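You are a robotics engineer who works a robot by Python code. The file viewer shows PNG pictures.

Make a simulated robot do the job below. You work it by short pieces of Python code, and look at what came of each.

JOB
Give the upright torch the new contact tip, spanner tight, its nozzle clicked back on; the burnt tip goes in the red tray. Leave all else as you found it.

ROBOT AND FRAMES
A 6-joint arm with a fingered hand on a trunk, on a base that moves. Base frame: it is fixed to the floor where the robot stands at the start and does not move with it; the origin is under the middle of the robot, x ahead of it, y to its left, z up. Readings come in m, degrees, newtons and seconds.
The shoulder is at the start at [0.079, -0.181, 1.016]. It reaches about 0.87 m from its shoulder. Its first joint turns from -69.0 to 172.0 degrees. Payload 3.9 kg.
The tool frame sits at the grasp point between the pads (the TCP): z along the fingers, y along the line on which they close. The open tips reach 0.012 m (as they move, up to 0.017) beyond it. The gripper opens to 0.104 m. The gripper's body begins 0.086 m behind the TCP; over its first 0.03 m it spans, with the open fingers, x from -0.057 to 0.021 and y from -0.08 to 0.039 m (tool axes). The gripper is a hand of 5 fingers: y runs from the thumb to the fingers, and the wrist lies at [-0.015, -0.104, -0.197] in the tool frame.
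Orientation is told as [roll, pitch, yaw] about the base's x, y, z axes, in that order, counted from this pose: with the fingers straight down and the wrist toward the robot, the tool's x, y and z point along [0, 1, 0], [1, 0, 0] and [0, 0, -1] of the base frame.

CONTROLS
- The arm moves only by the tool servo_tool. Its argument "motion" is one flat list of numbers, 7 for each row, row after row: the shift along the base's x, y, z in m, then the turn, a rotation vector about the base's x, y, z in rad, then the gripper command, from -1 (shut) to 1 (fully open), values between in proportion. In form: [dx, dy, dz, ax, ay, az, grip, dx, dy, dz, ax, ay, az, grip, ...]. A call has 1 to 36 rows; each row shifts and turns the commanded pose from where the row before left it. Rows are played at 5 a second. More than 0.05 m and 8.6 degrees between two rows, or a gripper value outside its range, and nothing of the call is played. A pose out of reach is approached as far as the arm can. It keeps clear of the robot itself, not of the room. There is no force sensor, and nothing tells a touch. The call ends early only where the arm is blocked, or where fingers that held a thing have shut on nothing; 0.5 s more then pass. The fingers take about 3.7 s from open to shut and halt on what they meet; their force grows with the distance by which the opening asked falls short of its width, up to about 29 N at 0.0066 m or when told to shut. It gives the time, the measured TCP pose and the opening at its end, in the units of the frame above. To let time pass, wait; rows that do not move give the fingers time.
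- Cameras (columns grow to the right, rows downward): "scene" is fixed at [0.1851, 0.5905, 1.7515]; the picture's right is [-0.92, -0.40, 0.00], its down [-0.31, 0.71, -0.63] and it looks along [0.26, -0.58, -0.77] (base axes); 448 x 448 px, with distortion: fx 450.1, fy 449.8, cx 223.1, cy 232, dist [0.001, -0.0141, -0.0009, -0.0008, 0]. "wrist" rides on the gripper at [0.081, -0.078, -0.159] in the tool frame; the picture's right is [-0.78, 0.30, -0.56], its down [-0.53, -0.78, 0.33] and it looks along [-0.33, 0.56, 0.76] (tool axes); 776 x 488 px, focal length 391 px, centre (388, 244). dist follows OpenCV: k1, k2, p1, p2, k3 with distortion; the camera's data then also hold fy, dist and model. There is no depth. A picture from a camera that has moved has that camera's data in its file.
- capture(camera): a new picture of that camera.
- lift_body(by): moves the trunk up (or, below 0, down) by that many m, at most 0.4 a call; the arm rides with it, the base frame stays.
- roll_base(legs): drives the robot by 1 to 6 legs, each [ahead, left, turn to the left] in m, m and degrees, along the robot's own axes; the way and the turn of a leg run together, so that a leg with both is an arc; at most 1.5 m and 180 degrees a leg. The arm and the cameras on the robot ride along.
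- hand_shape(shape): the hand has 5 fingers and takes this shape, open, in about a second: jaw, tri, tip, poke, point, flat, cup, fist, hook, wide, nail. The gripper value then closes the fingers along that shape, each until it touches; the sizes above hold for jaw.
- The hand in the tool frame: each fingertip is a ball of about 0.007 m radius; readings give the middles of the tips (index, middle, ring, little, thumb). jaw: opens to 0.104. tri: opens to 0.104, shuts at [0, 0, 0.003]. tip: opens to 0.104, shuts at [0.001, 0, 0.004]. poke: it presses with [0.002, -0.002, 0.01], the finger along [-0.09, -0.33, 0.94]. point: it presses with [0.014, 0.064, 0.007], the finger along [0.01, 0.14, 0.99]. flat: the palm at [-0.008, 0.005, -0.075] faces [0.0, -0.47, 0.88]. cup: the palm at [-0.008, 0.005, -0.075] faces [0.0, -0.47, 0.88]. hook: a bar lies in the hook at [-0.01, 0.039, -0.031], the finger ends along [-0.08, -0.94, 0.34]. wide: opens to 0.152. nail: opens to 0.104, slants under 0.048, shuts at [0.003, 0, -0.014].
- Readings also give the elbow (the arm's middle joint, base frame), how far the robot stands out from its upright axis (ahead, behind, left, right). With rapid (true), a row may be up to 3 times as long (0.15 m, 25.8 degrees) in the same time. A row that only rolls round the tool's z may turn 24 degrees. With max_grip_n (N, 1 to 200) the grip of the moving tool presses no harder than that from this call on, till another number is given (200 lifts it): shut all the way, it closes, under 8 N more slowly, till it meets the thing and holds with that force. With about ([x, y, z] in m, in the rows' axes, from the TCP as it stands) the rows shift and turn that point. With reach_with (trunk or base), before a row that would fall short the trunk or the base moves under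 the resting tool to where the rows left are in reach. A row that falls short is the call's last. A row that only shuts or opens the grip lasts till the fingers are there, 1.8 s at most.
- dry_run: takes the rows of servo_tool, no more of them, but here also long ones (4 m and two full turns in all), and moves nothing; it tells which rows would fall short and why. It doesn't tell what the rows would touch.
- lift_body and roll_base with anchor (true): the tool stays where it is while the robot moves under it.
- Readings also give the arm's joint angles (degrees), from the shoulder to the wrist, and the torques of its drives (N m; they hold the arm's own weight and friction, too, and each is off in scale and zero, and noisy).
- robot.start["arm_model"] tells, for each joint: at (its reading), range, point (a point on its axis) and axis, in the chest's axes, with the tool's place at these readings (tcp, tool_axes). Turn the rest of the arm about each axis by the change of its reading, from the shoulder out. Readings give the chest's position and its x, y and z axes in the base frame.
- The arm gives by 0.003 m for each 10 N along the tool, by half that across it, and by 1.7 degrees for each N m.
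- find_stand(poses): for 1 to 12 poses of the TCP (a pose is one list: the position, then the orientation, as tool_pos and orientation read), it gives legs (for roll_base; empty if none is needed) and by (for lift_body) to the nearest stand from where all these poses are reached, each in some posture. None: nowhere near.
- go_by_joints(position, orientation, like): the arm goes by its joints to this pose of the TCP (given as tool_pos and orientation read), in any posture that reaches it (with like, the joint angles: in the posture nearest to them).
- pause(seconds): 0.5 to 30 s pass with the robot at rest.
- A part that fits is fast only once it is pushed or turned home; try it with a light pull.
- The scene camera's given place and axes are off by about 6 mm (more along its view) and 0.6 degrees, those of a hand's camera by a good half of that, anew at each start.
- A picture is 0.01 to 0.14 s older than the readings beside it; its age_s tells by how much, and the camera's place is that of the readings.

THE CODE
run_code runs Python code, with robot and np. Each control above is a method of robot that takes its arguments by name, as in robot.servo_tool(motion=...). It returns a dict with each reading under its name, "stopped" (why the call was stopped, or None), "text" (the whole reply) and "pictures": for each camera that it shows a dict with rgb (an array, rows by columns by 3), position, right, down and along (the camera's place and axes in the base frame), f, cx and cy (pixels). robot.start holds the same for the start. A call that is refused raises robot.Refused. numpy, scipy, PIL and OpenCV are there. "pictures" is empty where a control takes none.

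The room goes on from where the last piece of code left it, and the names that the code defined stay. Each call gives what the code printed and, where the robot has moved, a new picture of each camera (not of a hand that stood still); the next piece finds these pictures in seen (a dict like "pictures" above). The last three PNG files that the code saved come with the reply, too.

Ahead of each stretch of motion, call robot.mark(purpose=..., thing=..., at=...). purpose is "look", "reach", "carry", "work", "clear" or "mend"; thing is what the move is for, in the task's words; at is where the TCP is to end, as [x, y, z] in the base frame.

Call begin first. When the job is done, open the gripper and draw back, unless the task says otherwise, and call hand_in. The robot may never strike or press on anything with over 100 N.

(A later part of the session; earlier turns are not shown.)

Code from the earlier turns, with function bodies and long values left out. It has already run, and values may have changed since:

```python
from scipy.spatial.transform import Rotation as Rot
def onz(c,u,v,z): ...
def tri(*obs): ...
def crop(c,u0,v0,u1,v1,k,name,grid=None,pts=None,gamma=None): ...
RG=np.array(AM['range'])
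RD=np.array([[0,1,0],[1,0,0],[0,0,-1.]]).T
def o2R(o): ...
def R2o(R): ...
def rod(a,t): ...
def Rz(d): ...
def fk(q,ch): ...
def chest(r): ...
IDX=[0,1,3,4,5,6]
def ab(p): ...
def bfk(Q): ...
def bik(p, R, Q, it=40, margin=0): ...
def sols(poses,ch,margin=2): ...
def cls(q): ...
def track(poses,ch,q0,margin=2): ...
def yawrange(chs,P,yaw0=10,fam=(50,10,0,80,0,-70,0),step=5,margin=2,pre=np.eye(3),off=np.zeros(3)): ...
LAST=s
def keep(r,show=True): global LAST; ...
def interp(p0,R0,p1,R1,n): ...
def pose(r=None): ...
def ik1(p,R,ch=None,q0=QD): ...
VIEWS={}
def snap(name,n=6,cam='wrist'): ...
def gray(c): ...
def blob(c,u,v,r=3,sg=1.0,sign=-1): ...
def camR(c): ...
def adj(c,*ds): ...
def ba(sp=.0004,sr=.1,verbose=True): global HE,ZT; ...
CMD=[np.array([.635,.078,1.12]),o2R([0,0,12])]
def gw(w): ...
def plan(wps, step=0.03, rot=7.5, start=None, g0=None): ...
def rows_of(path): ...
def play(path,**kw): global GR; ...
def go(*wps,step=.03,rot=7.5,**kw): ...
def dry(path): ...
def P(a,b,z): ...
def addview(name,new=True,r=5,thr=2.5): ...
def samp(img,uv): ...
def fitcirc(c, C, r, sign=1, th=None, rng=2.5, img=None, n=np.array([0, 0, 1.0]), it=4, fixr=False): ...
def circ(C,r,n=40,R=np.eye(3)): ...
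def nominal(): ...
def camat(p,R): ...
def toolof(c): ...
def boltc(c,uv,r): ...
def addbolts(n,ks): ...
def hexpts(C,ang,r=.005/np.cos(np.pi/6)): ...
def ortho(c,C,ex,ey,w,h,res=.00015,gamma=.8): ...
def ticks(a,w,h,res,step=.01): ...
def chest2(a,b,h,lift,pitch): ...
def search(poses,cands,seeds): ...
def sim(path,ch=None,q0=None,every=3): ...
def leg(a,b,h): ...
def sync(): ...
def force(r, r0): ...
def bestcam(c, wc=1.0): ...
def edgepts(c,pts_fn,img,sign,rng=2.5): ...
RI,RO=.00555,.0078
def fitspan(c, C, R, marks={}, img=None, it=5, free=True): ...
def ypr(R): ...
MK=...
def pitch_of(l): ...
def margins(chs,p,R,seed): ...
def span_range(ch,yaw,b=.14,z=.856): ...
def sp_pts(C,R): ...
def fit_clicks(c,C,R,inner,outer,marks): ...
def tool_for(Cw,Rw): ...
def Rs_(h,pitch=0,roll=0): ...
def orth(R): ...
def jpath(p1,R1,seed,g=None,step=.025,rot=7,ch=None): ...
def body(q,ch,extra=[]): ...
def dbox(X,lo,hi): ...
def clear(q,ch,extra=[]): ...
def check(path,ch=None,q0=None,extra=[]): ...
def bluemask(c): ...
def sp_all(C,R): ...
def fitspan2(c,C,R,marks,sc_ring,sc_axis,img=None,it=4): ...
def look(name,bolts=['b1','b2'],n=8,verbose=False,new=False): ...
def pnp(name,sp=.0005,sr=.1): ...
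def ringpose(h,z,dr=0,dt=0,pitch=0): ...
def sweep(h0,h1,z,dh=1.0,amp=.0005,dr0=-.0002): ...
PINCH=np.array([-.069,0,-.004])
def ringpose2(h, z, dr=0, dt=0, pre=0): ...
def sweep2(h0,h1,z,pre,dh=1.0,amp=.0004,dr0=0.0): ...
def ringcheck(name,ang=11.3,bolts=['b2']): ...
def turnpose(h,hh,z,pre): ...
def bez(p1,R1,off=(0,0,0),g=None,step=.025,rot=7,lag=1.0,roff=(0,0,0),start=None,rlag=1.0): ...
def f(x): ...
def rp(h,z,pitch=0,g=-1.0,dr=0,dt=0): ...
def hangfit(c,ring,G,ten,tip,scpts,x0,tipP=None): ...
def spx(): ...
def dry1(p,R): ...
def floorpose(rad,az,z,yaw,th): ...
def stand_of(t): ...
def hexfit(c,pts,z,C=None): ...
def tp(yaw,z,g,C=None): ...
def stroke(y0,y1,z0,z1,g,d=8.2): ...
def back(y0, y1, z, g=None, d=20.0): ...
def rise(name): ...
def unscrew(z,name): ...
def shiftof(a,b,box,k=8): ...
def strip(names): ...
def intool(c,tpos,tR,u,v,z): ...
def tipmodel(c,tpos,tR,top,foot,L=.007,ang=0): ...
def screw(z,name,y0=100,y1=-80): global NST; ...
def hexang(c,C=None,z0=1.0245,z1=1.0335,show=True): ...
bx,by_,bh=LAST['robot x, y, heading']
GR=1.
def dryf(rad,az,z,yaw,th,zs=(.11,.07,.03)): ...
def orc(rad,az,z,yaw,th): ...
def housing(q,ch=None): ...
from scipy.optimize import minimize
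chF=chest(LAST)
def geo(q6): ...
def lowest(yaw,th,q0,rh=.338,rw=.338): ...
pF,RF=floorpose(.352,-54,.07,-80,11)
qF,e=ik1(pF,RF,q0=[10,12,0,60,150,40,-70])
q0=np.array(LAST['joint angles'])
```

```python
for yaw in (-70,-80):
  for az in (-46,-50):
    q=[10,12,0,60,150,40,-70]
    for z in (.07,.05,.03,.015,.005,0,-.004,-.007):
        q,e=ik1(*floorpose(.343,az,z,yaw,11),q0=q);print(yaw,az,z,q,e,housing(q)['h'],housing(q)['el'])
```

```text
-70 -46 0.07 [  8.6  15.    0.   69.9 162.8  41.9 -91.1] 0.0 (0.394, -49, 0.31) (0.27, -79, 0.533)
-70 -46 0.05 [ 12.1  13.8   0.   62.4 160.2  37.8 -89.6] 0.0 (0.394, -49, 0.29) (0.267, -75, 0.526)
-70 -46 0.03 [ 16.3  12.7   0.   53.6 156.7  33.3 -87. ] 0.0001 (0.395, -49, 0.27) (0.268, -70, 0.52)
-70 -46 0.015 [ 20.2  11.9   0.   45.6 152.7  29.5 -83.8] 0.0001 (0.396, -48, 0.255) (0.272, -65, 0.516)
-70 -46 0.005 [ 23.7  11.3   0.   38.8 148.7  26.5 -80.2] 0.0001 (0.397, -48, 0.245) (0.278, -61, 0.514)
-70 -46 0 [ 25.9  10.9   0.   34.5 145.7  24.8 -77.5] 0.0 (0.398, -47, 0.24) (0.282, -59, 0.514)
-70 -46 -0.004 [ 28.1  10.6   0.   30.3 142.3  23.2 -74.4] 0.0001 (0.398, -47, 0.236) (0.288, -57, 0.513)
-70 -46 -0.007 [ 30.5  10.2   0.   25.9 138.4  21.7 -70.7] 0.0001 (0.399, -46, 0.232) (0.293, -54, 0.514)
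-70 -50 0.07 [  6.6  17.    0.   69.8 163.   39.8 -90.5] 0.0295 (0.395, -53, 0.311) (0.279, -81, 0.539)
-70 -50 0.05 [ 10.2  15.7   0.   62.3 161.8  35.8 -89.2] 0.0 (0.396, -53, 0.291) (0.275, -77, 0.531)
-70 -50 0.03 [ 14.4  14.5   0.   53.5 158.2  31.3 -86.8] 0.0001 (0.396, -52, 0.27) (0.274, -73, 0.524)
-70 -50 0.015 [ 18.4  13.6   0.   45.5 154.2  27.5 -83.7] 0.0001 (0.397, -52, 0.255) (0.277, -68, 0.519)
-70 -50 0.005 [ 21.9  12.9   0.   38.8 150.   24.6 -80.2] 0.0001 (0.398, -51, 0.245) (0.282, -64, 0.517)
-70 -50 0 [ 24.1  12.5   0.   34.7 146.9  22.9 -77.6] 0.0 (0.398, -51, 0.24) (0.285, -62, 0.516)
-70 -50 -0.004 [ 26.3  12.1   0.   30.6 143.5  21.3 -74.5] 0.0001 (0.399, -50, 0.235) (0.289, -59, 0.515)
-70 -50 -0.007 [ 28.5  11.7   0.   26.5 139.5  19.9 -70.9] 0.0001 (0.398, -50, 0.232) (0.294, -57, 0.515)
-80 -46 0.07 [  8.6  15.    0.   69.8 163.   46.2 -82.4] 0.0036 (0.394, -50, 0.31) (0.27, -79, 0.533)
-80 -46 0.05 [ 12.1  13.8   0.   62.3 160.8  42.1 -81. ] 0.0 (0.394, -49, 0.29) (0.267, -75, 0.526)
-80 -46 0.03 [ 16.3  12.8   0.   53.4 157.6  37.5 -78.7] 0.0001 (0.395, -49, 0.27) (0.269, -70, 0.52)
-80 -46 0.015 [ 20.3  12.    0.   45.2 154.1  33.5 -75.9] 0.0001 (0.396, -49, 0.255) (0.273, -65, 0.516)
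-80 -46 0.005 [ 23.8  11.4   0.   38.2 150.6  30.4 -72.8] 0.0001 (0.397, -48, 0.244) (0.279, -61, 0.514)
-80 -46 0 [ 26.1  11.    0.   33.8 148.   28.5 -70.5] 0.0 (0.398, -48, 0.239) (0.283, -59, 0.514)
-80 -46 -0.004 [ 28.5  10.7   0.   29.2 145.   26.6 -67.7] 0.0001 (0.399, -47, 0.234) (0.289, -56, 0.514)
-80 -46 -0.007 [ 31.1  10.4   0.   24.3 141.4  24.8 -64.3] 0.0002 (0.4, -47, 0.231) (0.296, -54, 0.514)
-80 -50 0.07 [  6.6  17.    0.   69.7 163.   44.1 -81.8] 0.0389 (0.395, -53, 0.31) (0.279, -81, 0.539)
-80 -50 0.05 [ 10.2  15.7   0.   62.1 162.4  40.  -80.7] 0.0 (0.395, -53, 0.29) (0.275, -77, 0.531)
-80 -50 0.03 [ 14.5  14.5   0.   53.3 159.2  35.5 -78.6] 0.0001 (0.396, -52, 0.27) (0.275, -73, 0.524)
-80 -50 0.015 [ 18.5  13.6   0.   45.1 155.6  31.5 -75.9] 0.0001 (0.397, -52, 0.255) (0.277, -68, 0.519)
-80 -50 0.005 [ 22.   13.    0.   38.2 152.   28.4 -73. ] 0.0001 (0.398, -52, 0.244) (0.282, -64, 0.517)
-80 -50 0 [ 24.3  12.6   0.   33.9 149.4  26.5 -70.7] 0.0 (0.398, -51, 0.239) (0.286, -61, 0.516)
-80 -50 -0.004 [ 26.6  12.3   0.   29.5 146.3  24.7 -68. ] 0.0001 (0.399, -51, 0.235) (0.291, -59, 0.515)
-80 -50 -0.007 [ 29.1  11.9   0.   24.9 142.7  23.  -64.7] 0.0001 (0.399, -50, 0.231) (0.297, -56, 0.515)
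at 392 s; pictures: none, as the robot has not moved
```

```python
qF=np.array([12,15.5,0,64,150,39,-72.]);pF,RF,_=fk(qF,chF);print(pF,R2o(RF),housing(qF))
try:
    r=keep(robot.go_by_joints(position=[float(x) for x in pF],orientation=[float(x) for x in R2o(RF)],like=[float(x) for x in qF]));print(r['text']);CMD[0],CMD[1]=pF,RF
except robot.Refused as ex: print(ex)
```

```text
[0.4009 0.0021 0.0643] [  5.6486   3.092  -52.9312] {'w': (0.358, -48, 0.264), 'P5': (0.358, -48, 0.264), 'h': (0.408, -50, 0.299), 'P4': (0.309, -68, 0.441), 'el': (0.276, -75, 0.529)}
stopped: None | t 397.6 pos [0.3997, 0.0029, 0.0628] ori [5.6, 3.3, -53.0] w 0.023 q [11.8, 15.5, 0.0, 64.7, 150.4, 39.4, -72.4]
time: 397.6
tool_pos: [0.3997, 0.0029, 0.0628]
orientation: [5.6, 3.3, -53.0]
width: 0.023
shape: nail
fingertips: [[0.0018, 0.0174, -0.0147], [-0.0086, -0.0043, -0.0464], [-0.0252, -0.0067, -0.0556], [-0.0368, -0.0078, -0.0629], [0.0013, -0.0197, -0.015]]
joint angles: [11.8, 15.5, 0.0, 64.7, 150.4, 39.4, -72.4]
joint torques: [0.25, 5.53, -0.14, 3.72, 0.02, 0.09, -0.02]
elbow: [0.1597, -0.0145, 0.5277]
trunk travel left (down, up): [0.0, 0.457]
robot x, y, heading: [-0.0096, 0.2021, 24.1]
stands out: [0.365, 0.307, 0.292, 0.413]
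chest position: [0.0917, 0.2465, 0.8589]
chest axes: [[0.7824, 0.3496, -0.5154], [-0.4065, 0.9136, 0.0026], [0.4718, 0.2075, 0.8569]]
at 398 s; pictures: scene, wrist
```

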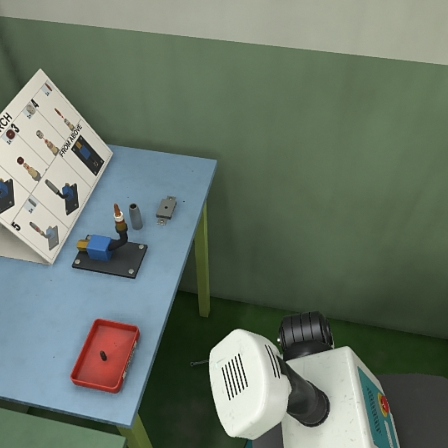

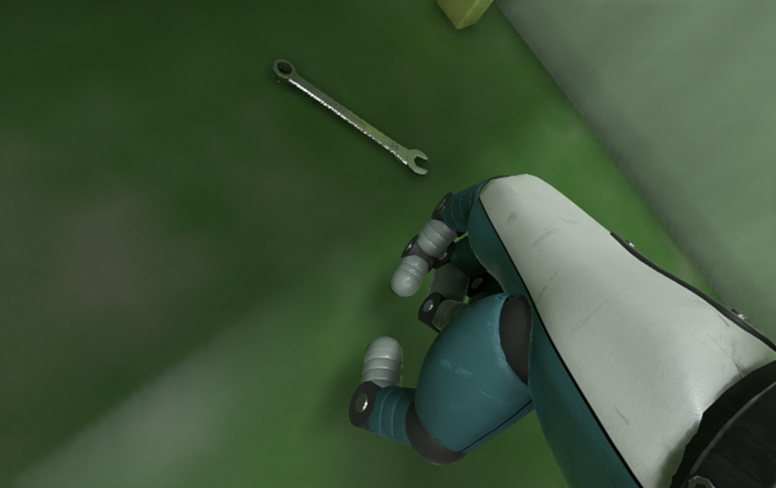

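```python
cF2=snap('F2',6);chF=chest(LAST)
for rad in (.33,.338,.346,.355):
    for th in (4,8,11):
        print(rad,th,dryf(rad,-50,-.012,-78,th,zs=(.03,.01,0,-.004,-.008))[:110])
crop(cF2,260,45,440,185,6,'a.png',grid=10,gamma=.7)
```

```text
0.33 4 row 1, 2, 3, 4, 5, 6 (row 1: BODY; short by 0.005 m and 0.0 degrees; no clear posture reaches the last pose fr
0.33 8 row 2, 3, 4, 5, 6 (row 2: BODY; short by 0.021 m and 0.0 degrees; no clear posture reaches the last pose from 
0.33 11 row 2, 3, 4, 5, 6 (row 2: BODY; short by 0.02 m and 0.0 degrees; another posture of the arm reaches the last p
0.338 4 row 5, 6 (row 5: the arm is stretched; short by 0.005 m and 0.0 degrees; no clear posture reaches the last pos
0.338 8 row 6 (row 6: the arm is stretched; short by 0.004 m and 0.0 degrees; no clear posture reaches the last pose f
0.338 11 every row is in reach
0.346 4 row 5, 6 (row 5: the arm is stretched; short by 0.006 m and 0.0 degrees; no clear posture reaches the last pos
0.346 8 row 6 (row 6: the arm is stretched; short by 0.005 m and 0.0 degrees; no clear posture reaches the last pose f
0.346 11 every row is in reach
0.355 4 row 4, 5, 6 (row 4: the arm is stretched; short by 0.004 m and 0.0 degrees; no clear posture reaches the last 
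0.355 8 row 5, 6 (row 5: the arm is stretched; short by 0.003 m and 0.0 degrees; no clear posture reaches the last pos
0.355 11 row 6 (row 6: the arm is stretched; short by 0.005 m and 0.0 degrees; no clear posture reaches the last pose f
at 398 s; pictures: scene, wrist, a.png
```

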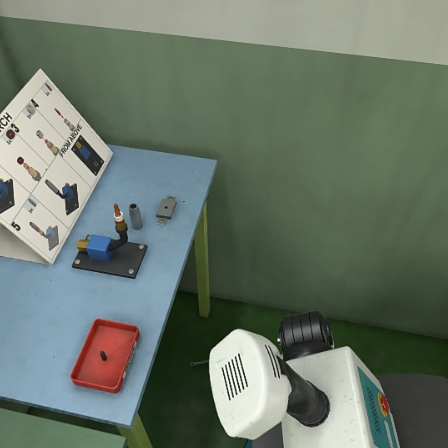

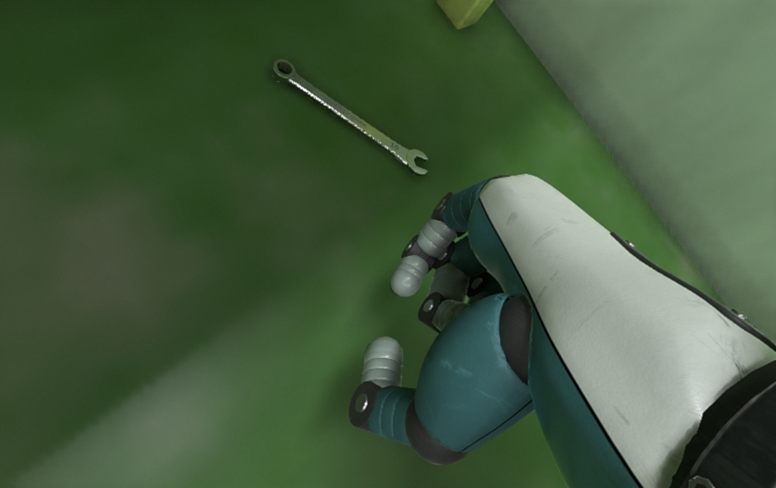

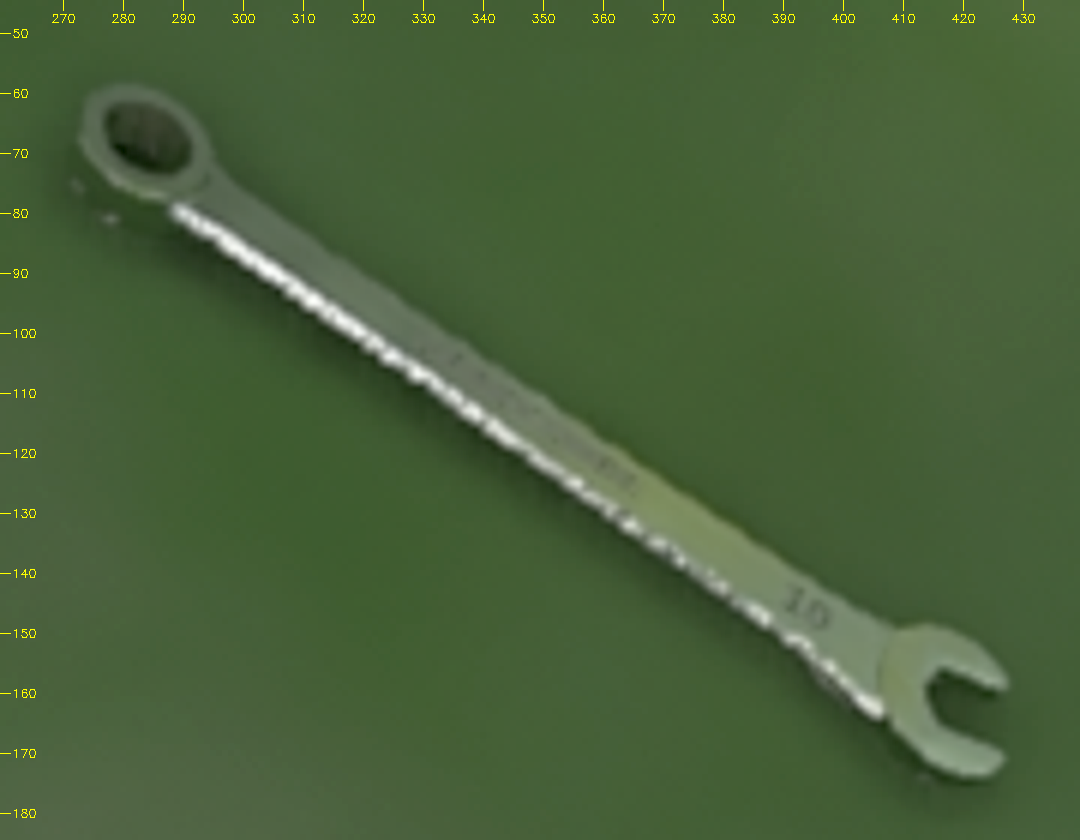

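```python
cc=adj(cF2,HE) if True else None
A=onz(cc,283.8,67.5,.0073);Bj=onz(cc,420,162.5,.005);print(A,Bj,np.linalg.norm(A-Bj));hS=np.degrees(np.arctan2(*(A-Bj)[1::-1]));print(hS)
hS=37.4
Pn=A-.0685*Rz(hS)[:,0];Pn[2]=.007
Rg=Rz(hS-90)@rod([0,1,0],np.radians(8))@RD
pg=Pn-Rg@[.003,-.001,-.0142];w=pg+Rg@[-.015,-.104,-.197];print(pg,w)
hb=hS-90+77;Bc=w-.344*Rz(hb-50)[:,0];print(hb,Bc,ab(Bc))
L=leg(*ab(Bc)[:2],hb);print(L)
```

```text
[ 0.5922 -0.0533  0.0073] [ 0.4928 -0.1287  0.005 ] 0.12479035397041244
37.18009456498688
[ 0.5348 -0.0959 -0.0072] [ 0.477  -0.045   0.2024]
24.4 [0.1668 0.1036 0.2024] [0.1847 0.0667 0.2024]
[0.12034933972287537, -0.1622103900795913, 0.29999999999999716]
at 398 s; pictures: none, as the robot has not moved
```

```python
r=keep(robot.roll_base(legs=[L]));print(r['text']);sync()
bx,by_,bh=LAST['robot x, y, heading'];chF=chest(LAST)
cF3=snap('F3',6);crop(cF3,230,230,480,430,4,'a.png',grid=10,gamma=.7)
print(np.hypot(w[0]-bx,w[1]-by_))
```

```text
stopped: None | t 399.5 pos [0.5792, -0.0938, 0.0636] ori [5.6, 3.3, -52.7] w 0.023 q [11.8, 15.5, 0.0, 64.7, 150.3, 39.4, -72.4]
time: 399.5
tool_pos: [0.5792, -0.0938, 0.0636]
orientation: [5.6, 3.3, -52.7]
width: 0.023
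shape: nail
fingertips: [[0.0018, 0.0174, -0.0147], [-0.0086, -0.0043, -0.0464], [-0.0252, -0.0067, -0.0556], [-0.0368, -0.0078, -0.0629], [0.0013, -0.0197, -0.015]]
joint angles: [11.8, 15.5, 0.0, 64.7, 150.3, 39.4, -72.4]
joint torques: [0.6, 4.99, -0.13, 3.69, 0.04, 0.09, -0.04]
elbow: [0.3362, -0.1106, 0.5276]
trunk travel left (down, up): [0.0, 0.457]
robot x, y, heading: [0.1651, 0.1031, 24.7]
stands out: [0.365, 0.297, 0.291, 0.413]
chest position: [0.2671, 0.1492, 0.8596]
chest axes: [[0.78, 0.3546, -0.5156], [-0.4124, 0.911, 0.0028], [0.4707, 0.2104, 0.8568]]
0.34526233617336294
at 400 s; pictures: scene, wrist, a.png
```

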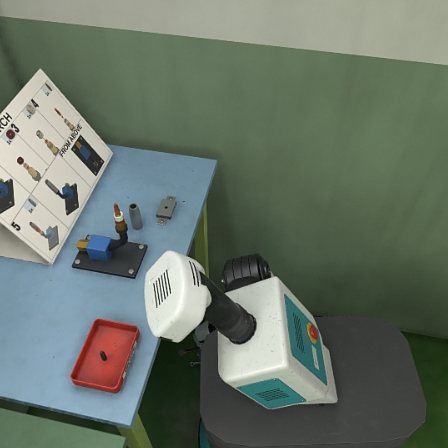

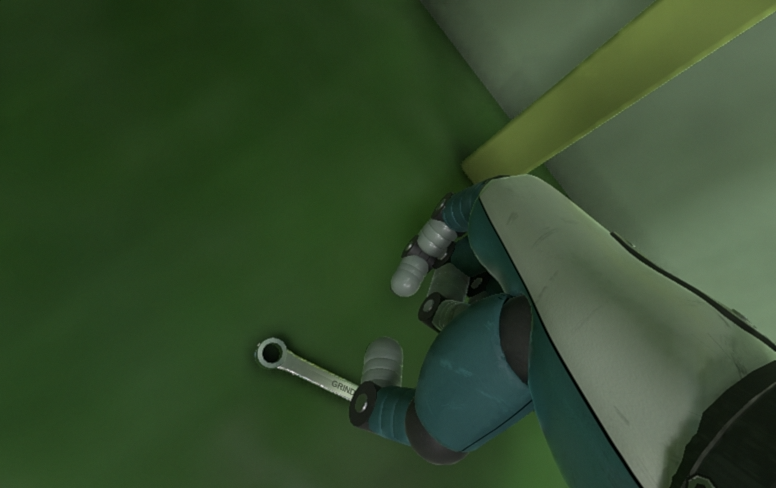

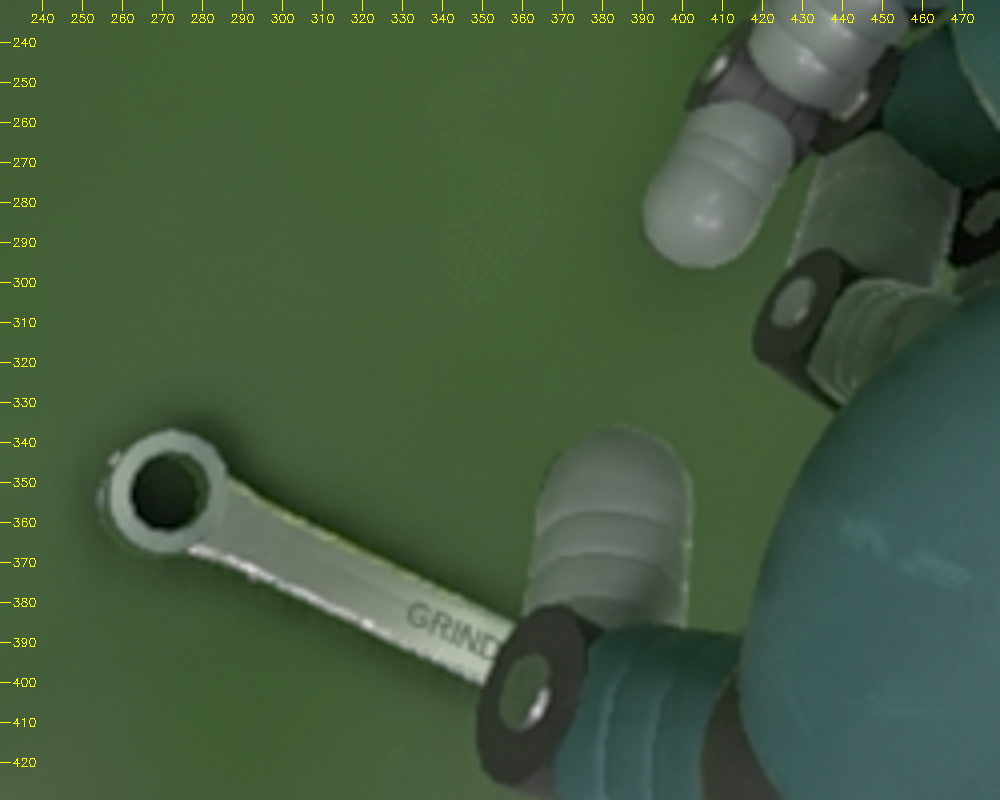

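```python
c3=adj(cF3,HE);print(onz(c3,271.7,352.3,.0073),tri((cc,283.8,67.5),(c3,271.7,352.3)))
pa=bez(pg+[0,0,.015],Rg,off=(0,0,-.008),step=.014)
dry(pa+[(pg+[0,0,.005],Rg,GR),(pg,Rg,GR)])
r=play(pa)
cF4=snap('F4',6);c4=adj(cF4,HE);print(toolof(c4)[0]);crop(cF4,230,220,480,420,4,'a.png',grid=10,gamma=.7)
```

```text
[ 0.5913 -0.0532  0.0073] (array([ 0.5914, -0.0528,  0.0082]), [0.0002, 0.0002])
every row is in reach
fingertips at the last pose, as now bent (base frame): [[0.548, -0.11, 0.004], [0.529, -0.103, 0.04], [0.515, -0.111, 0.049], [0.506, -0.118, 0.055], [0.526, -0.081, 0.01]]
stopped: None | t 401.9 pos [0.5343, -0.0942, 0.0074] ori [0.2, 8.1, -52.6] w 0.023 q [21.5, 12.7, 0.0, 40.5, 146.1, 29.4, -70.5]
   off cmd mm [-0.5  1.7 -0.4] deg [ 0.2  -0.1  -0.03]
[ 0.5353 -0.0931  0.0083]
at 402 s; pictures: scene, wrist, a.png
```

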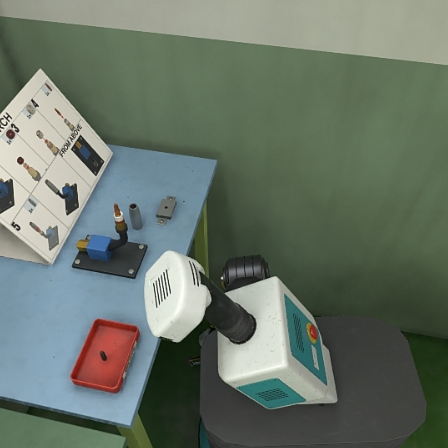

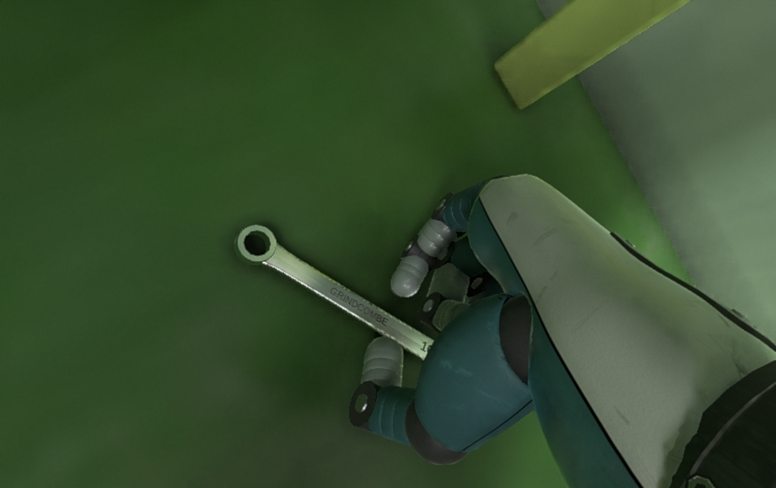

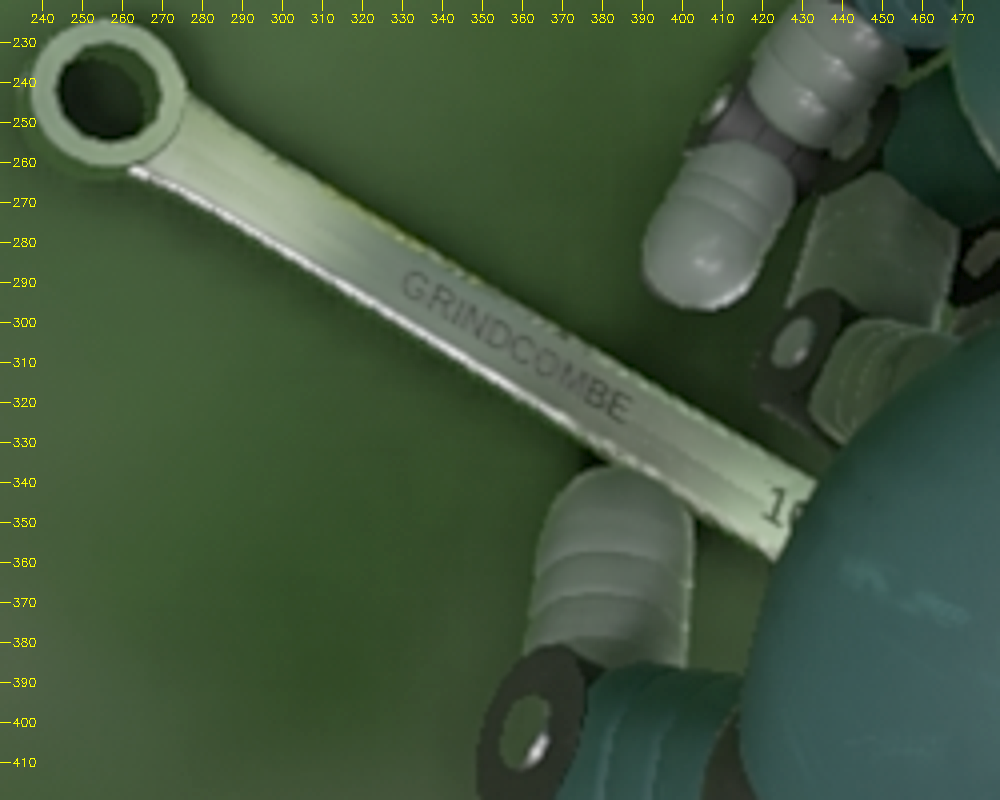

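```python
tp4,tR4=toolof(c4)
print(fitcirc(c4,onz(c4,256.5,242.3,.0075),.0078,-1))
print(tri((c4,256.5,242.3),(c3,271.7,352.3),(cc,283.8,67.5)))
A4=onz(c4,256.5,242.3,.0075);S4=onz(c4,415,341,.005)
h4=np.degrees(np.arctan2(*(A4-S4)[1::-1]));print(A4,S4,h4,R2o(tR4))
Pn=A4-.0685*Rz(h4)[:,0];Pn[2]=.007
pg2=Pn-tR4@[.003,-.001,-.0142];print(pg2,(pg2-tp4)*1e3)
print(MK,PINCH)
```

```text
(array([ 0.5919, -0.0543,  0.0075]), np.float64(0.00795516884924951), 0.00019202490352535702)
(array([ 0.5917, -0.0533,  0.008 ]), [0.0008, 0.0005, 0.0004])
[ 0.592  -0.0542  0.0075] [ 0.5183 -0.109   0.005 ] 36.63085901859534 [  0.1883   8.0799 -52.6192]
[ 0.5341 -0.0961 -0.0072] [ -1.1743  -3.0349 -15.5588]
{'G': array([-0.0409, -0.0003, -0.0028]), 'ten': array([-0.0995, -0.0001, -0.0032]), 'E': array([-0.0714, -0.0004, -0.003 ])} [-0.069  0.    -0.004]
at 402 s; pictures: none, as the robot has not moved
```

```python
d=pg2-tp4;d[:2]*=.85
Rg2=Rz(-.5)@CMD[1]
pt=CMD[0]+d+[0,0,-.0012]
pa=[(pt+[0,0,.009],Rg2,gw(.018)),(pt+[0,0,.004],Rg2,gw(.018)),(pt+[0,0,.001],Rg2,gw(.018)),(pt,Rg2,gw(.018))]
dry(pa)
r=play(pa);print(r['text'])
cF5=snap('F5',4);crop(cF5,230,220,480,420,4,'a.png',grid=10,gamma=.7)
```

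```text
every row is in reach
fingertips at the last pose, as now bent (base frame): [[0.547, -0.112, 0.003], [0.528, -0.105, 0.038], [0.514, -0.114, 0.048], [0.504, -0.121, 0.054], [0.525, -0.083, 0.009]]
stopped: None | t 403.2 pos [0.5344, -0.0984, -0.0067] ori [-0.1, 7.4, -53.2] w 0.0178 q [32.1, 10.9, 0.0, 20.4, 128.5, 23.2, -54.0]
   off cmd mm [0.6 0.1 2.3] deg [-0.54 -0.28 -0.09]
time: 403.2
tool_pos: [0.5344, -0.0984, -0.0067]
orientation: [-0.1, 7.4, -53.2]
width: 0.0178
shape: nail
fingertips: [[0.0038, 0.0132, -0.0152], [-0.0086, -0.0043, -0.0464], [-0.0245, -0.0062, -0.0545], [-0.0356, -0.0077, -0.0619], [0.003, -0.0167, -0.0145]]
joint angles: [32.1, 10.9, 0.0, 20.4, 128.5, 23.2, -54.0]
joint torques: [2.45, 2.8, -0.1, 1.33, -0.04, -0.39, -0.04]
elbow: [0.4312, -0.0424, 0.5161]
joints allow a turn about the tool's z of: [0.0, -20.0]
trunk travel left (down, up): [0.0, 0.457]
robot x, y, heading: [0.1651, 0.1031, 24.7]
stands out: [0.365, 0.297, 0.291, 0.399]
chest position: [0.2666, 0.151, 0.8582]
chest axes: [[0.7808, 0.3541, -0.5147], [-0.4123, 0.911, 0.0012], [0.4693, 0.2112, 0.8574]]
at 403 s; pictures: scene, wrist, a.png
```

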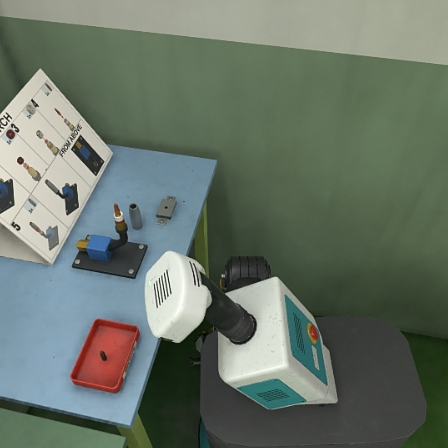

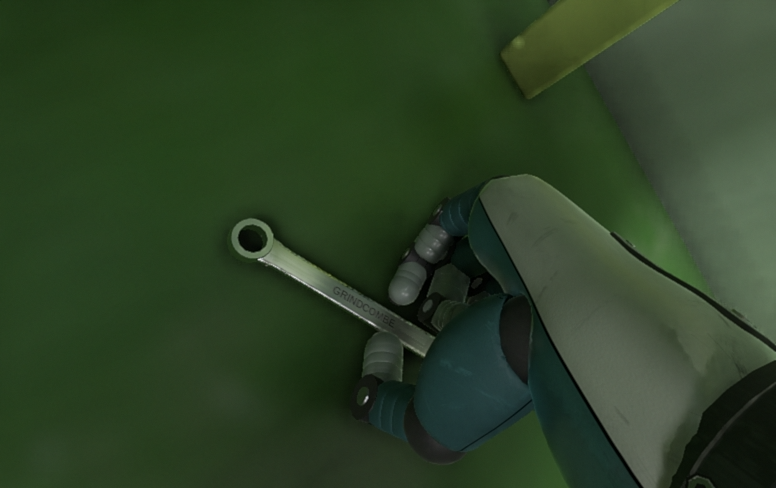

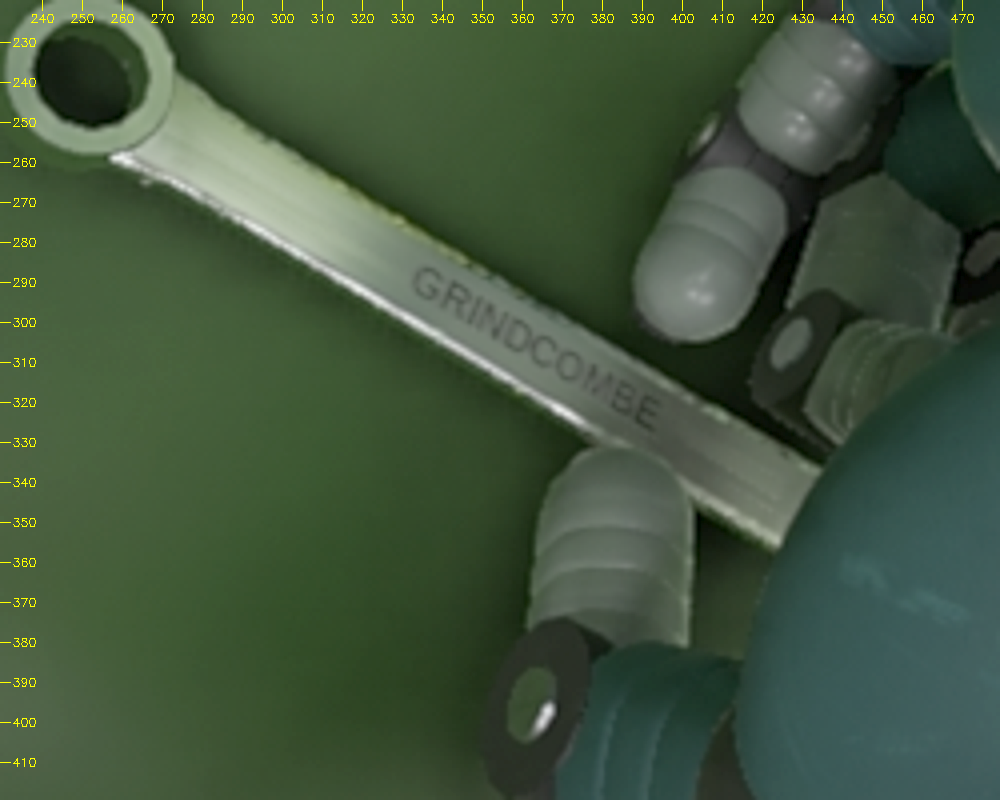

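```python
r=play([(CMD[0].copy(),CMD[1].copy(),-1.)]*2,max_grip_n=5);print(r['fingertips'])
cF6=snap('F6',4);crop(cF6,230,210,480,410,4,'a.png',grid=10,gamma=.7)
```

```text
stopped: None | t 405.2 pos [0.5361, -0.1012, -0.0079] ori [-0.1, 7.4, -53.3] w 0.0086 q [32.3, 11.2, 0.0, 20.0, 128.8, 23.0, -54.2]
   off cmd mm [ 2.3 -2.7  1.1] deg [-0.54 -0.28 -0.19]
[[0.0043, 0.0085, -0.0163], [-0.008, -0.0037, -0.0559], [-0.0255, -0.007, -0.0626], [-0.036, -0.0078, -0.0684], [0.0039, -0.0133, -0.0149]]
at 405 s; pictures: scene, wrist, a.png
```

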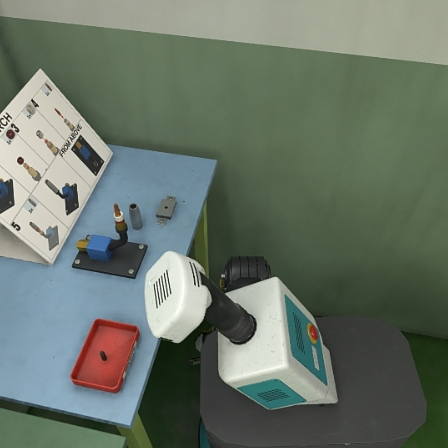

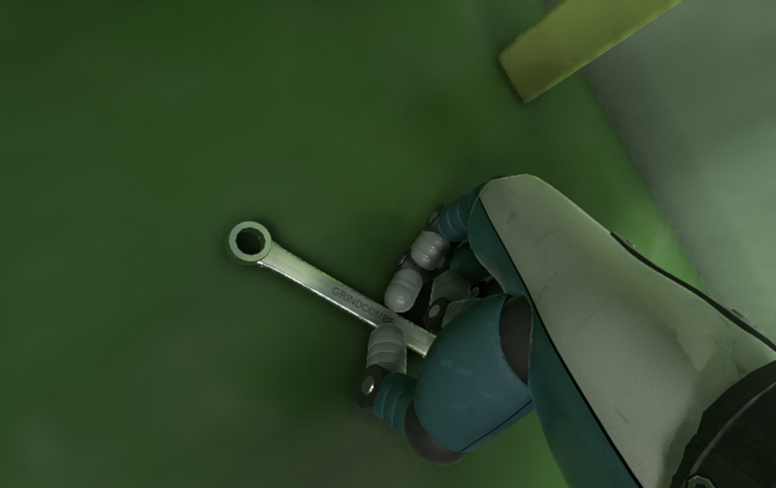

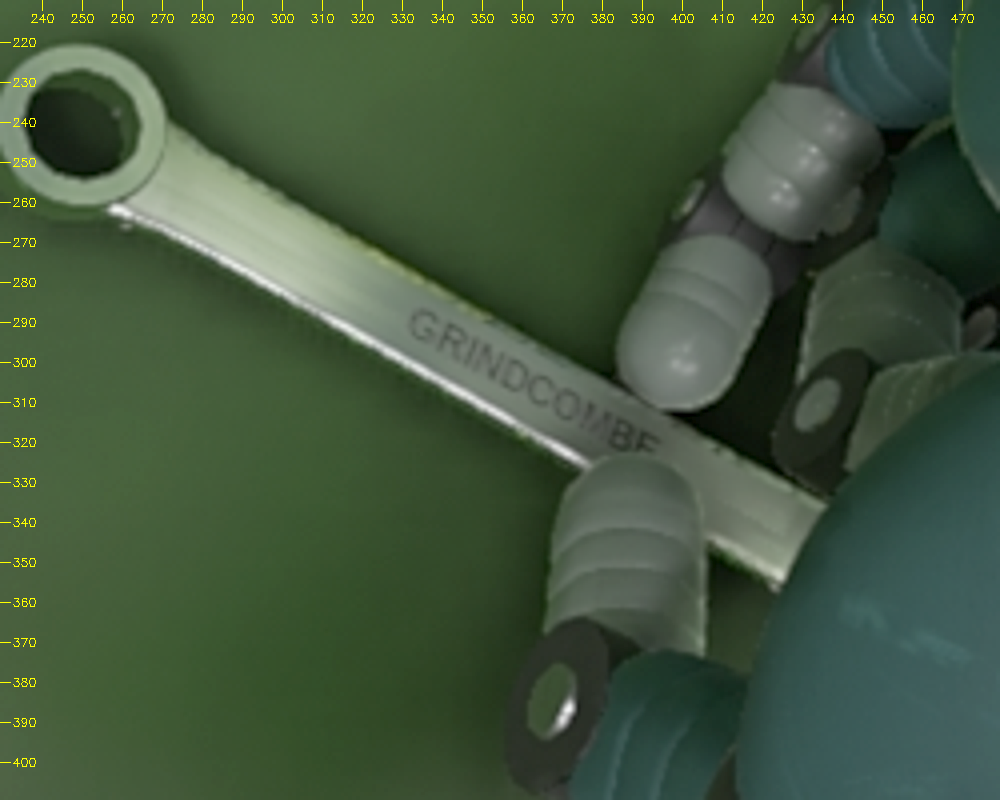

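```python
p=CMD[0].copy()
r=play([(p+[0,0,dz],CMD[1].copy(),-1.) for dz in (.003,.007,.013)]);print(r['fingertips'])
cF7=snap('F7',4);crop(cF7,210,190,480,410,4,'a.png',grid=10,gamma=.7)
```

```text
stopped: None | t 406.2 pos [0.5323, -0.0973, 0.0033] ori [-0.2, 8.1, -53.1] w 0.005 q [22.7, 12.7, 0.0, 37.8, 144.9, 28.7, -69.2]
   off cmd mm [-1.5  1.2 -0.7] deg [-0.04  0.22  0.03]
[[0.0036, 0.0085, -0.0143], [-0.008, -0.0036, -0.0566], [-0.0251, -0.0052, -0.0642], [-0.0367, -0.006, -0.0696], [0.0021, -0.0142, -0.0149]]
at 406 s; pictures: scene, wrist, a.png
```

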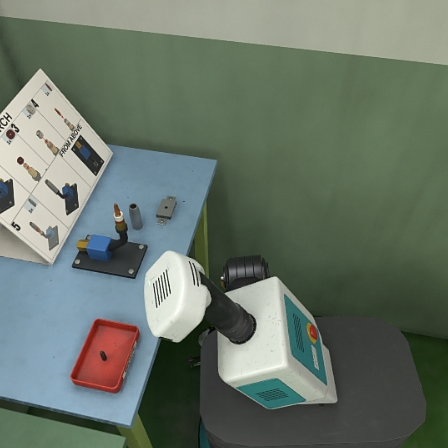

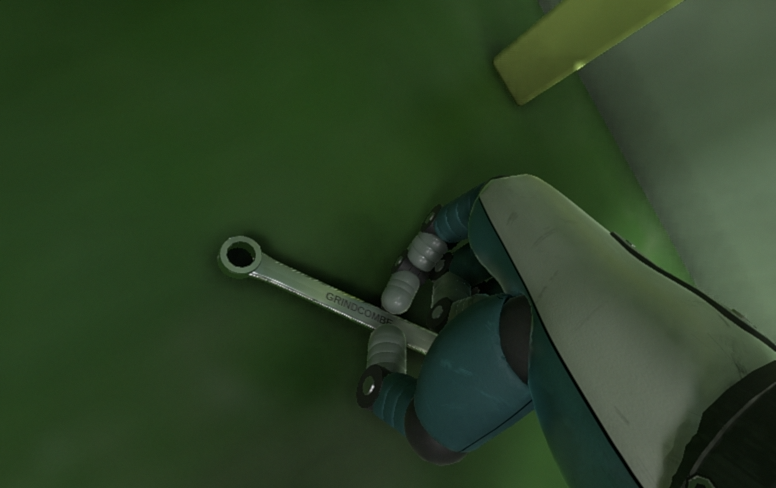

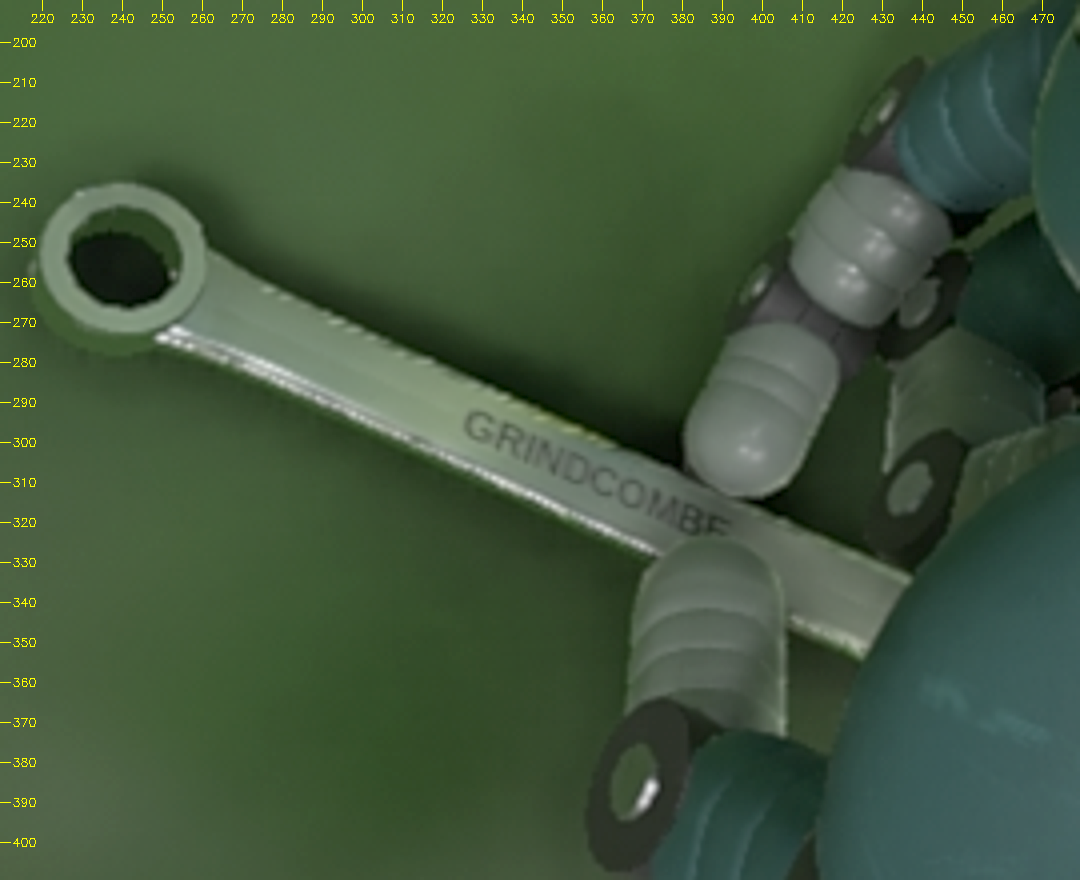

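```python
print(RI,RO)
c7=adj(cF7,HE);c6=adj(cF6,HE)
for c,cen,mk in ((c6,(249.7,240.6),{'G':(335.5,301),'E':(391.5,322)}),(c7,(240.2,253.8),{'G':(329.2,296.3),'E':(389.5,321.8)})):
    C=onz(c,*cen,.0075);R=Rs_(36,0,0)
    o=fitspan(c,C,R,{});print(o[0],ypr(o[1]),o[2:])
```

```text
0.00555 0.0078
[ 0.5923 -0.0578  0.0059] [36.  -0.5 -3.9] (np.float64(0.12), np.float64(7.905140128245037e-05))
[ 0.5885 -0.0484  0.0082] [36.2  6.5  4.7] (np.float64(0.12), np.float64(8.790366755182682e-05))
at 406 s; pictures: none, as the robot has not moved
```

```python
r=play([(CMD[0].copy(),CMD[1].copy(),-1.)]*4,max_grip_n=25);print(r['fingertips'])
cF8=snap('F8',4);crop(cF8,200,180,480,410,4,'a.png',grid=10,gamma=.7)
```

```text
stopped: stopped in row 4: the held thing left the tool; the commanded pose is now the measured one | t 407.4 pos [0.5326, -0.0974, 0.0032] ori [-0.1, 8.2, -53.1] w 0.0001 q [22.8, 12.7, 0.0, 37.7, 144.9, 28.5, -69.2]
time: 407.4
tool_pos: [0.5326, -0.0974, 0.0032]
orientation: [-0.1, 8.2, -53.1]
width: 0.0001
shape: nail
fingertips: [[0.0064, -0.0036, -0.0211], [-0.0075, -0.002, -0.0591], [-0.0253, -0.0051, -0.0655], [-0.0372, -0.0052, -0.0698], [0.0017, -0.0107, -0.0113]]
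joint angles: [22.8, 12.7, 0.0, 37.7, 144.9, 28.5, -69.2]
joint torques: [1.35, 4.81, -0.1, 1.95, -0.05, 0.2, 0.02]
elbow: [0.3862, -0.0725, 0.5152]
joints allow a turn about the tool's z of: [20.0, -30.0]
trunk travel left (down, up): [0.0, 0.457]
robot x, y, heading: [0.1651, 0.1031, 24.7]
stands out: [0.365, 0.297, 0.291, 0.394]
chest position: [0.2689, 0.1492, 0.8597]
chest axes: [[0.7801, 0.3545, -0.5156], [-0.4123, 0.911, 0.0025], [0.4706, 0.2106, 0.8569]]
stopped in row 4: the held thing left the tool; the commanded pose is now the measured one
   off cmd mm [-1.2  1.1 -0.8] deg [0.1  0.2  0.01]
[[0.0064, -0.0036, -0.0211], [-0.0075, -0.002, -0.0591], [-0.0253, -0.0051, -0.0655], [-0.0372, -0.0052, -0.0698], [0.0017, -0.0107, -0.0113]]
at 408 s; pictures: scene, wrist, a.png
```

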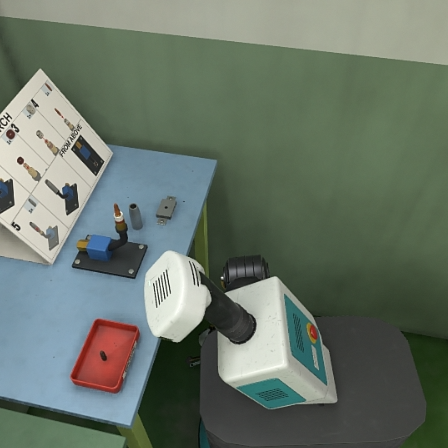

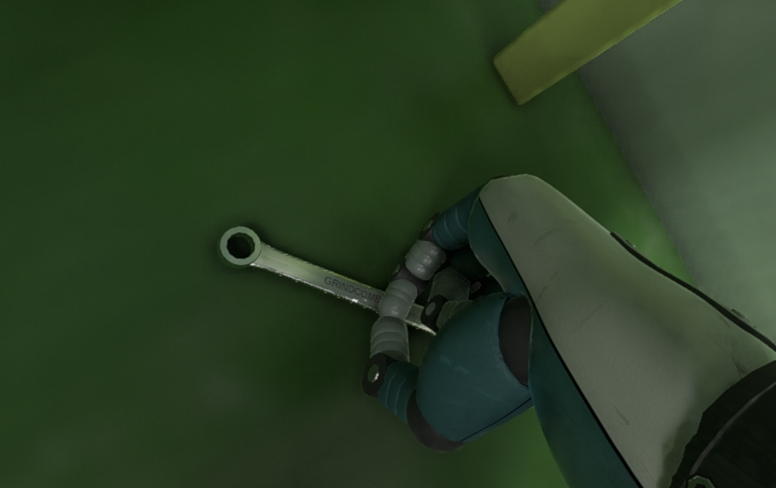

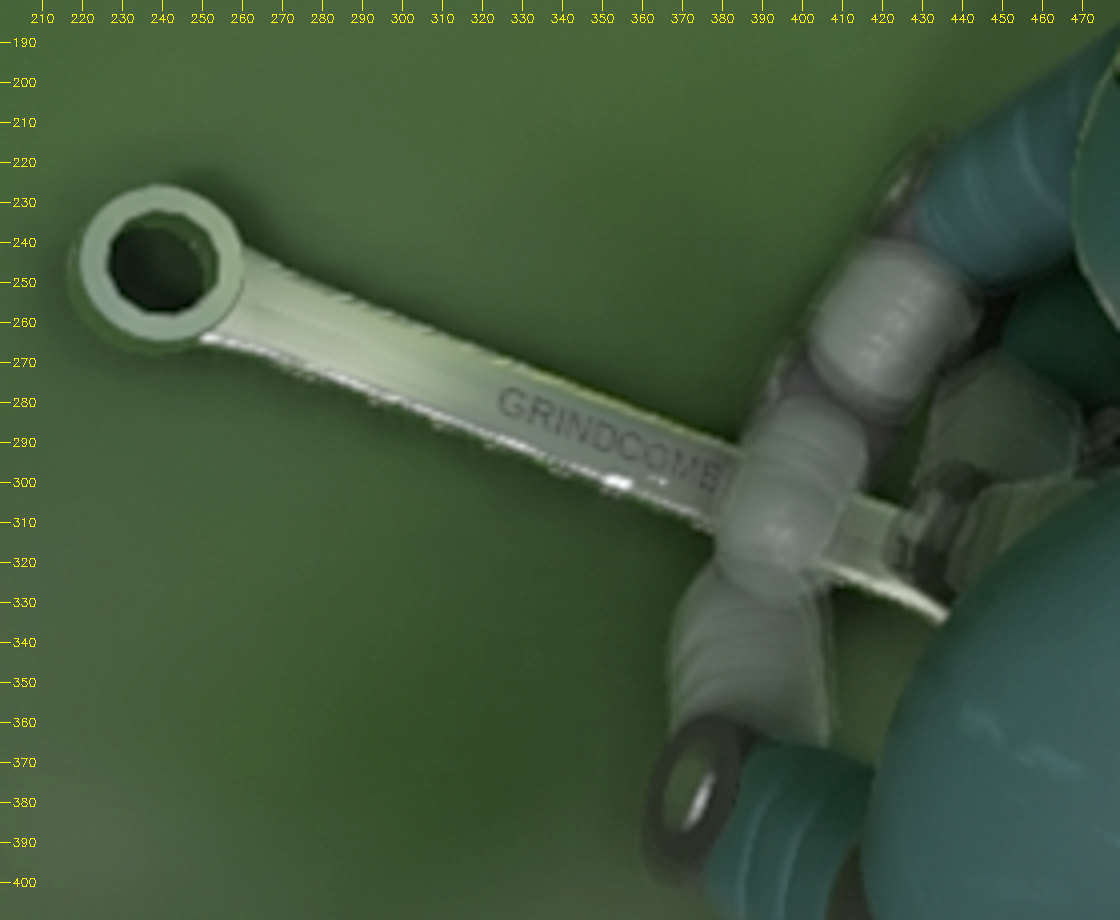

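```python
sync();GR=-1.
for n,v in VIEWS.items():
    rd=v.get('read')
    if rd and rd.get('shape')=='nail' and v['rgb'].shape[0]==488: print(n,rd['time'],rd['tool_pos'],rd['orientation'],rd['width'],rd['fingertips'][0],rd['fingertips'][4])
```

```text
W12 40.0 [0.9089, 0.3146, 0.9327] [0.0, 0.0, -50.1] 0.0216 [0.0037, 0.0186, -0.0131] [0.0021, -0.0185, -0.0151]
W13 42.4 [0.9074, 0.2993, 0.8497] [0.0, 0.0, -75.1] 0.0216 [0.0037, 0.0186, -0.0131] [0.0021, -0.0185, -0.0151]
W14 45.1 [0.9083, 0.2983, 0.8431] [0.1, -0.1, -75.1] 0.0072 [0.003, 0.01, -0.0138] [0.0025, -0.0127, -0.015]
W15 46.2 [0.9085, 0.3001, 0.8537] [0.0, 0.0, -75.1] 0.0059 [0.0028, 0.0087, -0.0131] [0.0025, -0.0127, -0.015]
W20 59.4 [0.9104, 0.3008, 0.8804] [-0.1, -0.2, -75.0] 0.0948 [0.0007, 0.0561, 0.0031] [0.0001, -0.058, 0.0023]
W21 66.9 [0.9126, 0.306, 0.856] [-0.1, -0.1, -74.1] 0.021 [0.0029, 0.0179, -0.012] [0.003, -0.0194, -0.0148]
W22 70.6 [0.918, 0.3094, 0.8437] [0.0, -0.2, -74.3] 0.0078 [0.0041, 0.01, -0.0149] [0.0027, -0.0124, -0.016]
W23 71.9 [0.9173, 0.3083, 0.8549] [-0.2, -0.1, -74.1] 0.0033 [0.0034, 0.0074, -0.0152] [0.0027, -0.0124, -0.0144]
W24 74.3 [0.8778, 0.308, 0.8567] [-0.2, -0.1, -60.8] 0.0 [0.0041, 0.0052, -0.0134] [0.0028, -0.0082, -0.0154]
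W25 77.7 [0.8782, 0.3082, 1.0764] [0.2, 0.0, -60.8] 0.0 [0.0041, 0.0052, -0.0134] [0.0028, -0.0082, -0.0154]
W26 82.9 [0.5871, 0.1072, 1.0961] [7.9, 73.4, -97.5] 0.0 [0.0041, 0.0052, -0.0134] [0.0028, -0.0082, -0.0154]
W27 84.9 [0.5862, 0.1132, 1.0518] [14.5, 73.7, -93.8] 0.0 [0.0041, 0.0052, -0.0134] [0.0028, -0.0082, -0.0154]
W28 86.4 [0.5867, 0.1135, 1.0353] [14.4, 73.7, -93.9] 0.0 [0.0036, 0.0048, -0.0147] [0.0028, -0.0082, -0.0154]
W29 88.1 [0.5874, 0.1146, 1.0254] [14.8, 73.7, -93.5] 0.0 [0.0054, 0.0029, -0.0153] [0.0028, -0.0082, -0.0154]
W30 89.8 [0.5891, 0.1179, 1.0305] [14.5, 73.6, -98.0] 0.0 [0.0048, 0.0044, -0.0149] [0.0028, -0.0082, -0.0154]
W31 92.9 [0.5817, 0.102, 1.0308] [14.0, 73.4, -84.8] 0.0 [0.0048, 0.0044, -0.0149] [0.0028, -0.0082, -0.0154]
W32 97.6 [0.577, 0.0773, 1.0321] [0.0, 74.5, -76.7] 0.0 [0.0048, 0.0042, -0.0154] [0.0028, -0.0082, -0.0154]
W33 98.9 [0.5768, 0.0761, 1.0236] [3.2, 74.4, -74.6] 0.0 [0.0048, 0.0042, -0.0154] [0.0028, -0.0082, -0.0154]
W34 100.6 [0.578, 0.0691, 1.0259] [3.4, 74.4, -67.8] 0.0 [0.0049, 0.0037, -0.0143] [0.0033, -0.0099, -0.0144]
W35 101.7 [0.5797, 0.0638, 1.0256] [3.5, 74.4, -66.5] 0.0 [0.0037, 0.0029, -0.0142] [0.0025, -0.0091, -0.0131]
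W36 103.4 [0.5895, 0.0474, 1.025] [3.6, 74.4, -62.9] 0.0 [0.0037, 0.0029, -0.0142] [0.0025, -0.0091, -0.0131]
W37 104.4 [0.5933, 0.0406, 1.0237] [2.8, 74.2, -61.6] 0.0 [0.0037, 0.0029, -0.0142] [0.0023, -0.0092, -0.014]
F1 390.0 [0.3319, -0.0248, 0.1135] [0.3, 12.2, -63.5] 0.0986 [0.0003, 0.0576, 0.0022] [-0.0003, -0.0589, 0.0025]
F2 397.6 [0.3997, 0.0029, 0.0628] [5.6, 3.3, -53.0] 0.023 [0.0018, 0.0174, -0.0147] [0.0013, -0.0197, -0.015]
F3 399.5 [0.5792, -0.0938, 0.0636] [5.6, 3.3, -52.7] 0.023 [0.0018, 0.0174, -0.0147] [0.0013, -0.0197, -0.015]
F4 401.9 [0.5343, -0.0942, 0.0074] [0.2, 8.1, -52.6] 0.023 [0.0018, 0.0174, -0.0147] [0.0013, -0.0197, -0.015]
F5 403.2 [0.5344, -0.0984, -0.0067] [-0.1, 7.4, -53.2] 0.0178 [0.0038, 0.0132, -0.0152] [0.003, -0.0167, -0.0145]
F6 405.2 [0.5361, -0.1012, -0.0079] [-0.1, 7.4, -53.3] 0.0086 [0.0043, 0.0085, -0.0163] [0.0039, -0.0133, -0.0149]
F7 406.2 [0.5323, -0.0973, 0.0033] [-0.2, 8.1, -53.1] 0.005 [0.0036, 0.0085, -0.0143] [0.0021, -0.0142, -0.0149]
F8 407.4 [0.5326, -0.0974, 0.0032] [-0.1, 8.2, -53.1] 0.0001 [0.0064, -0.0036, -0.0211] [0.0017, -0.0107, -0.0113]
at 408 s; pictures: none, as the robot has not moved
```

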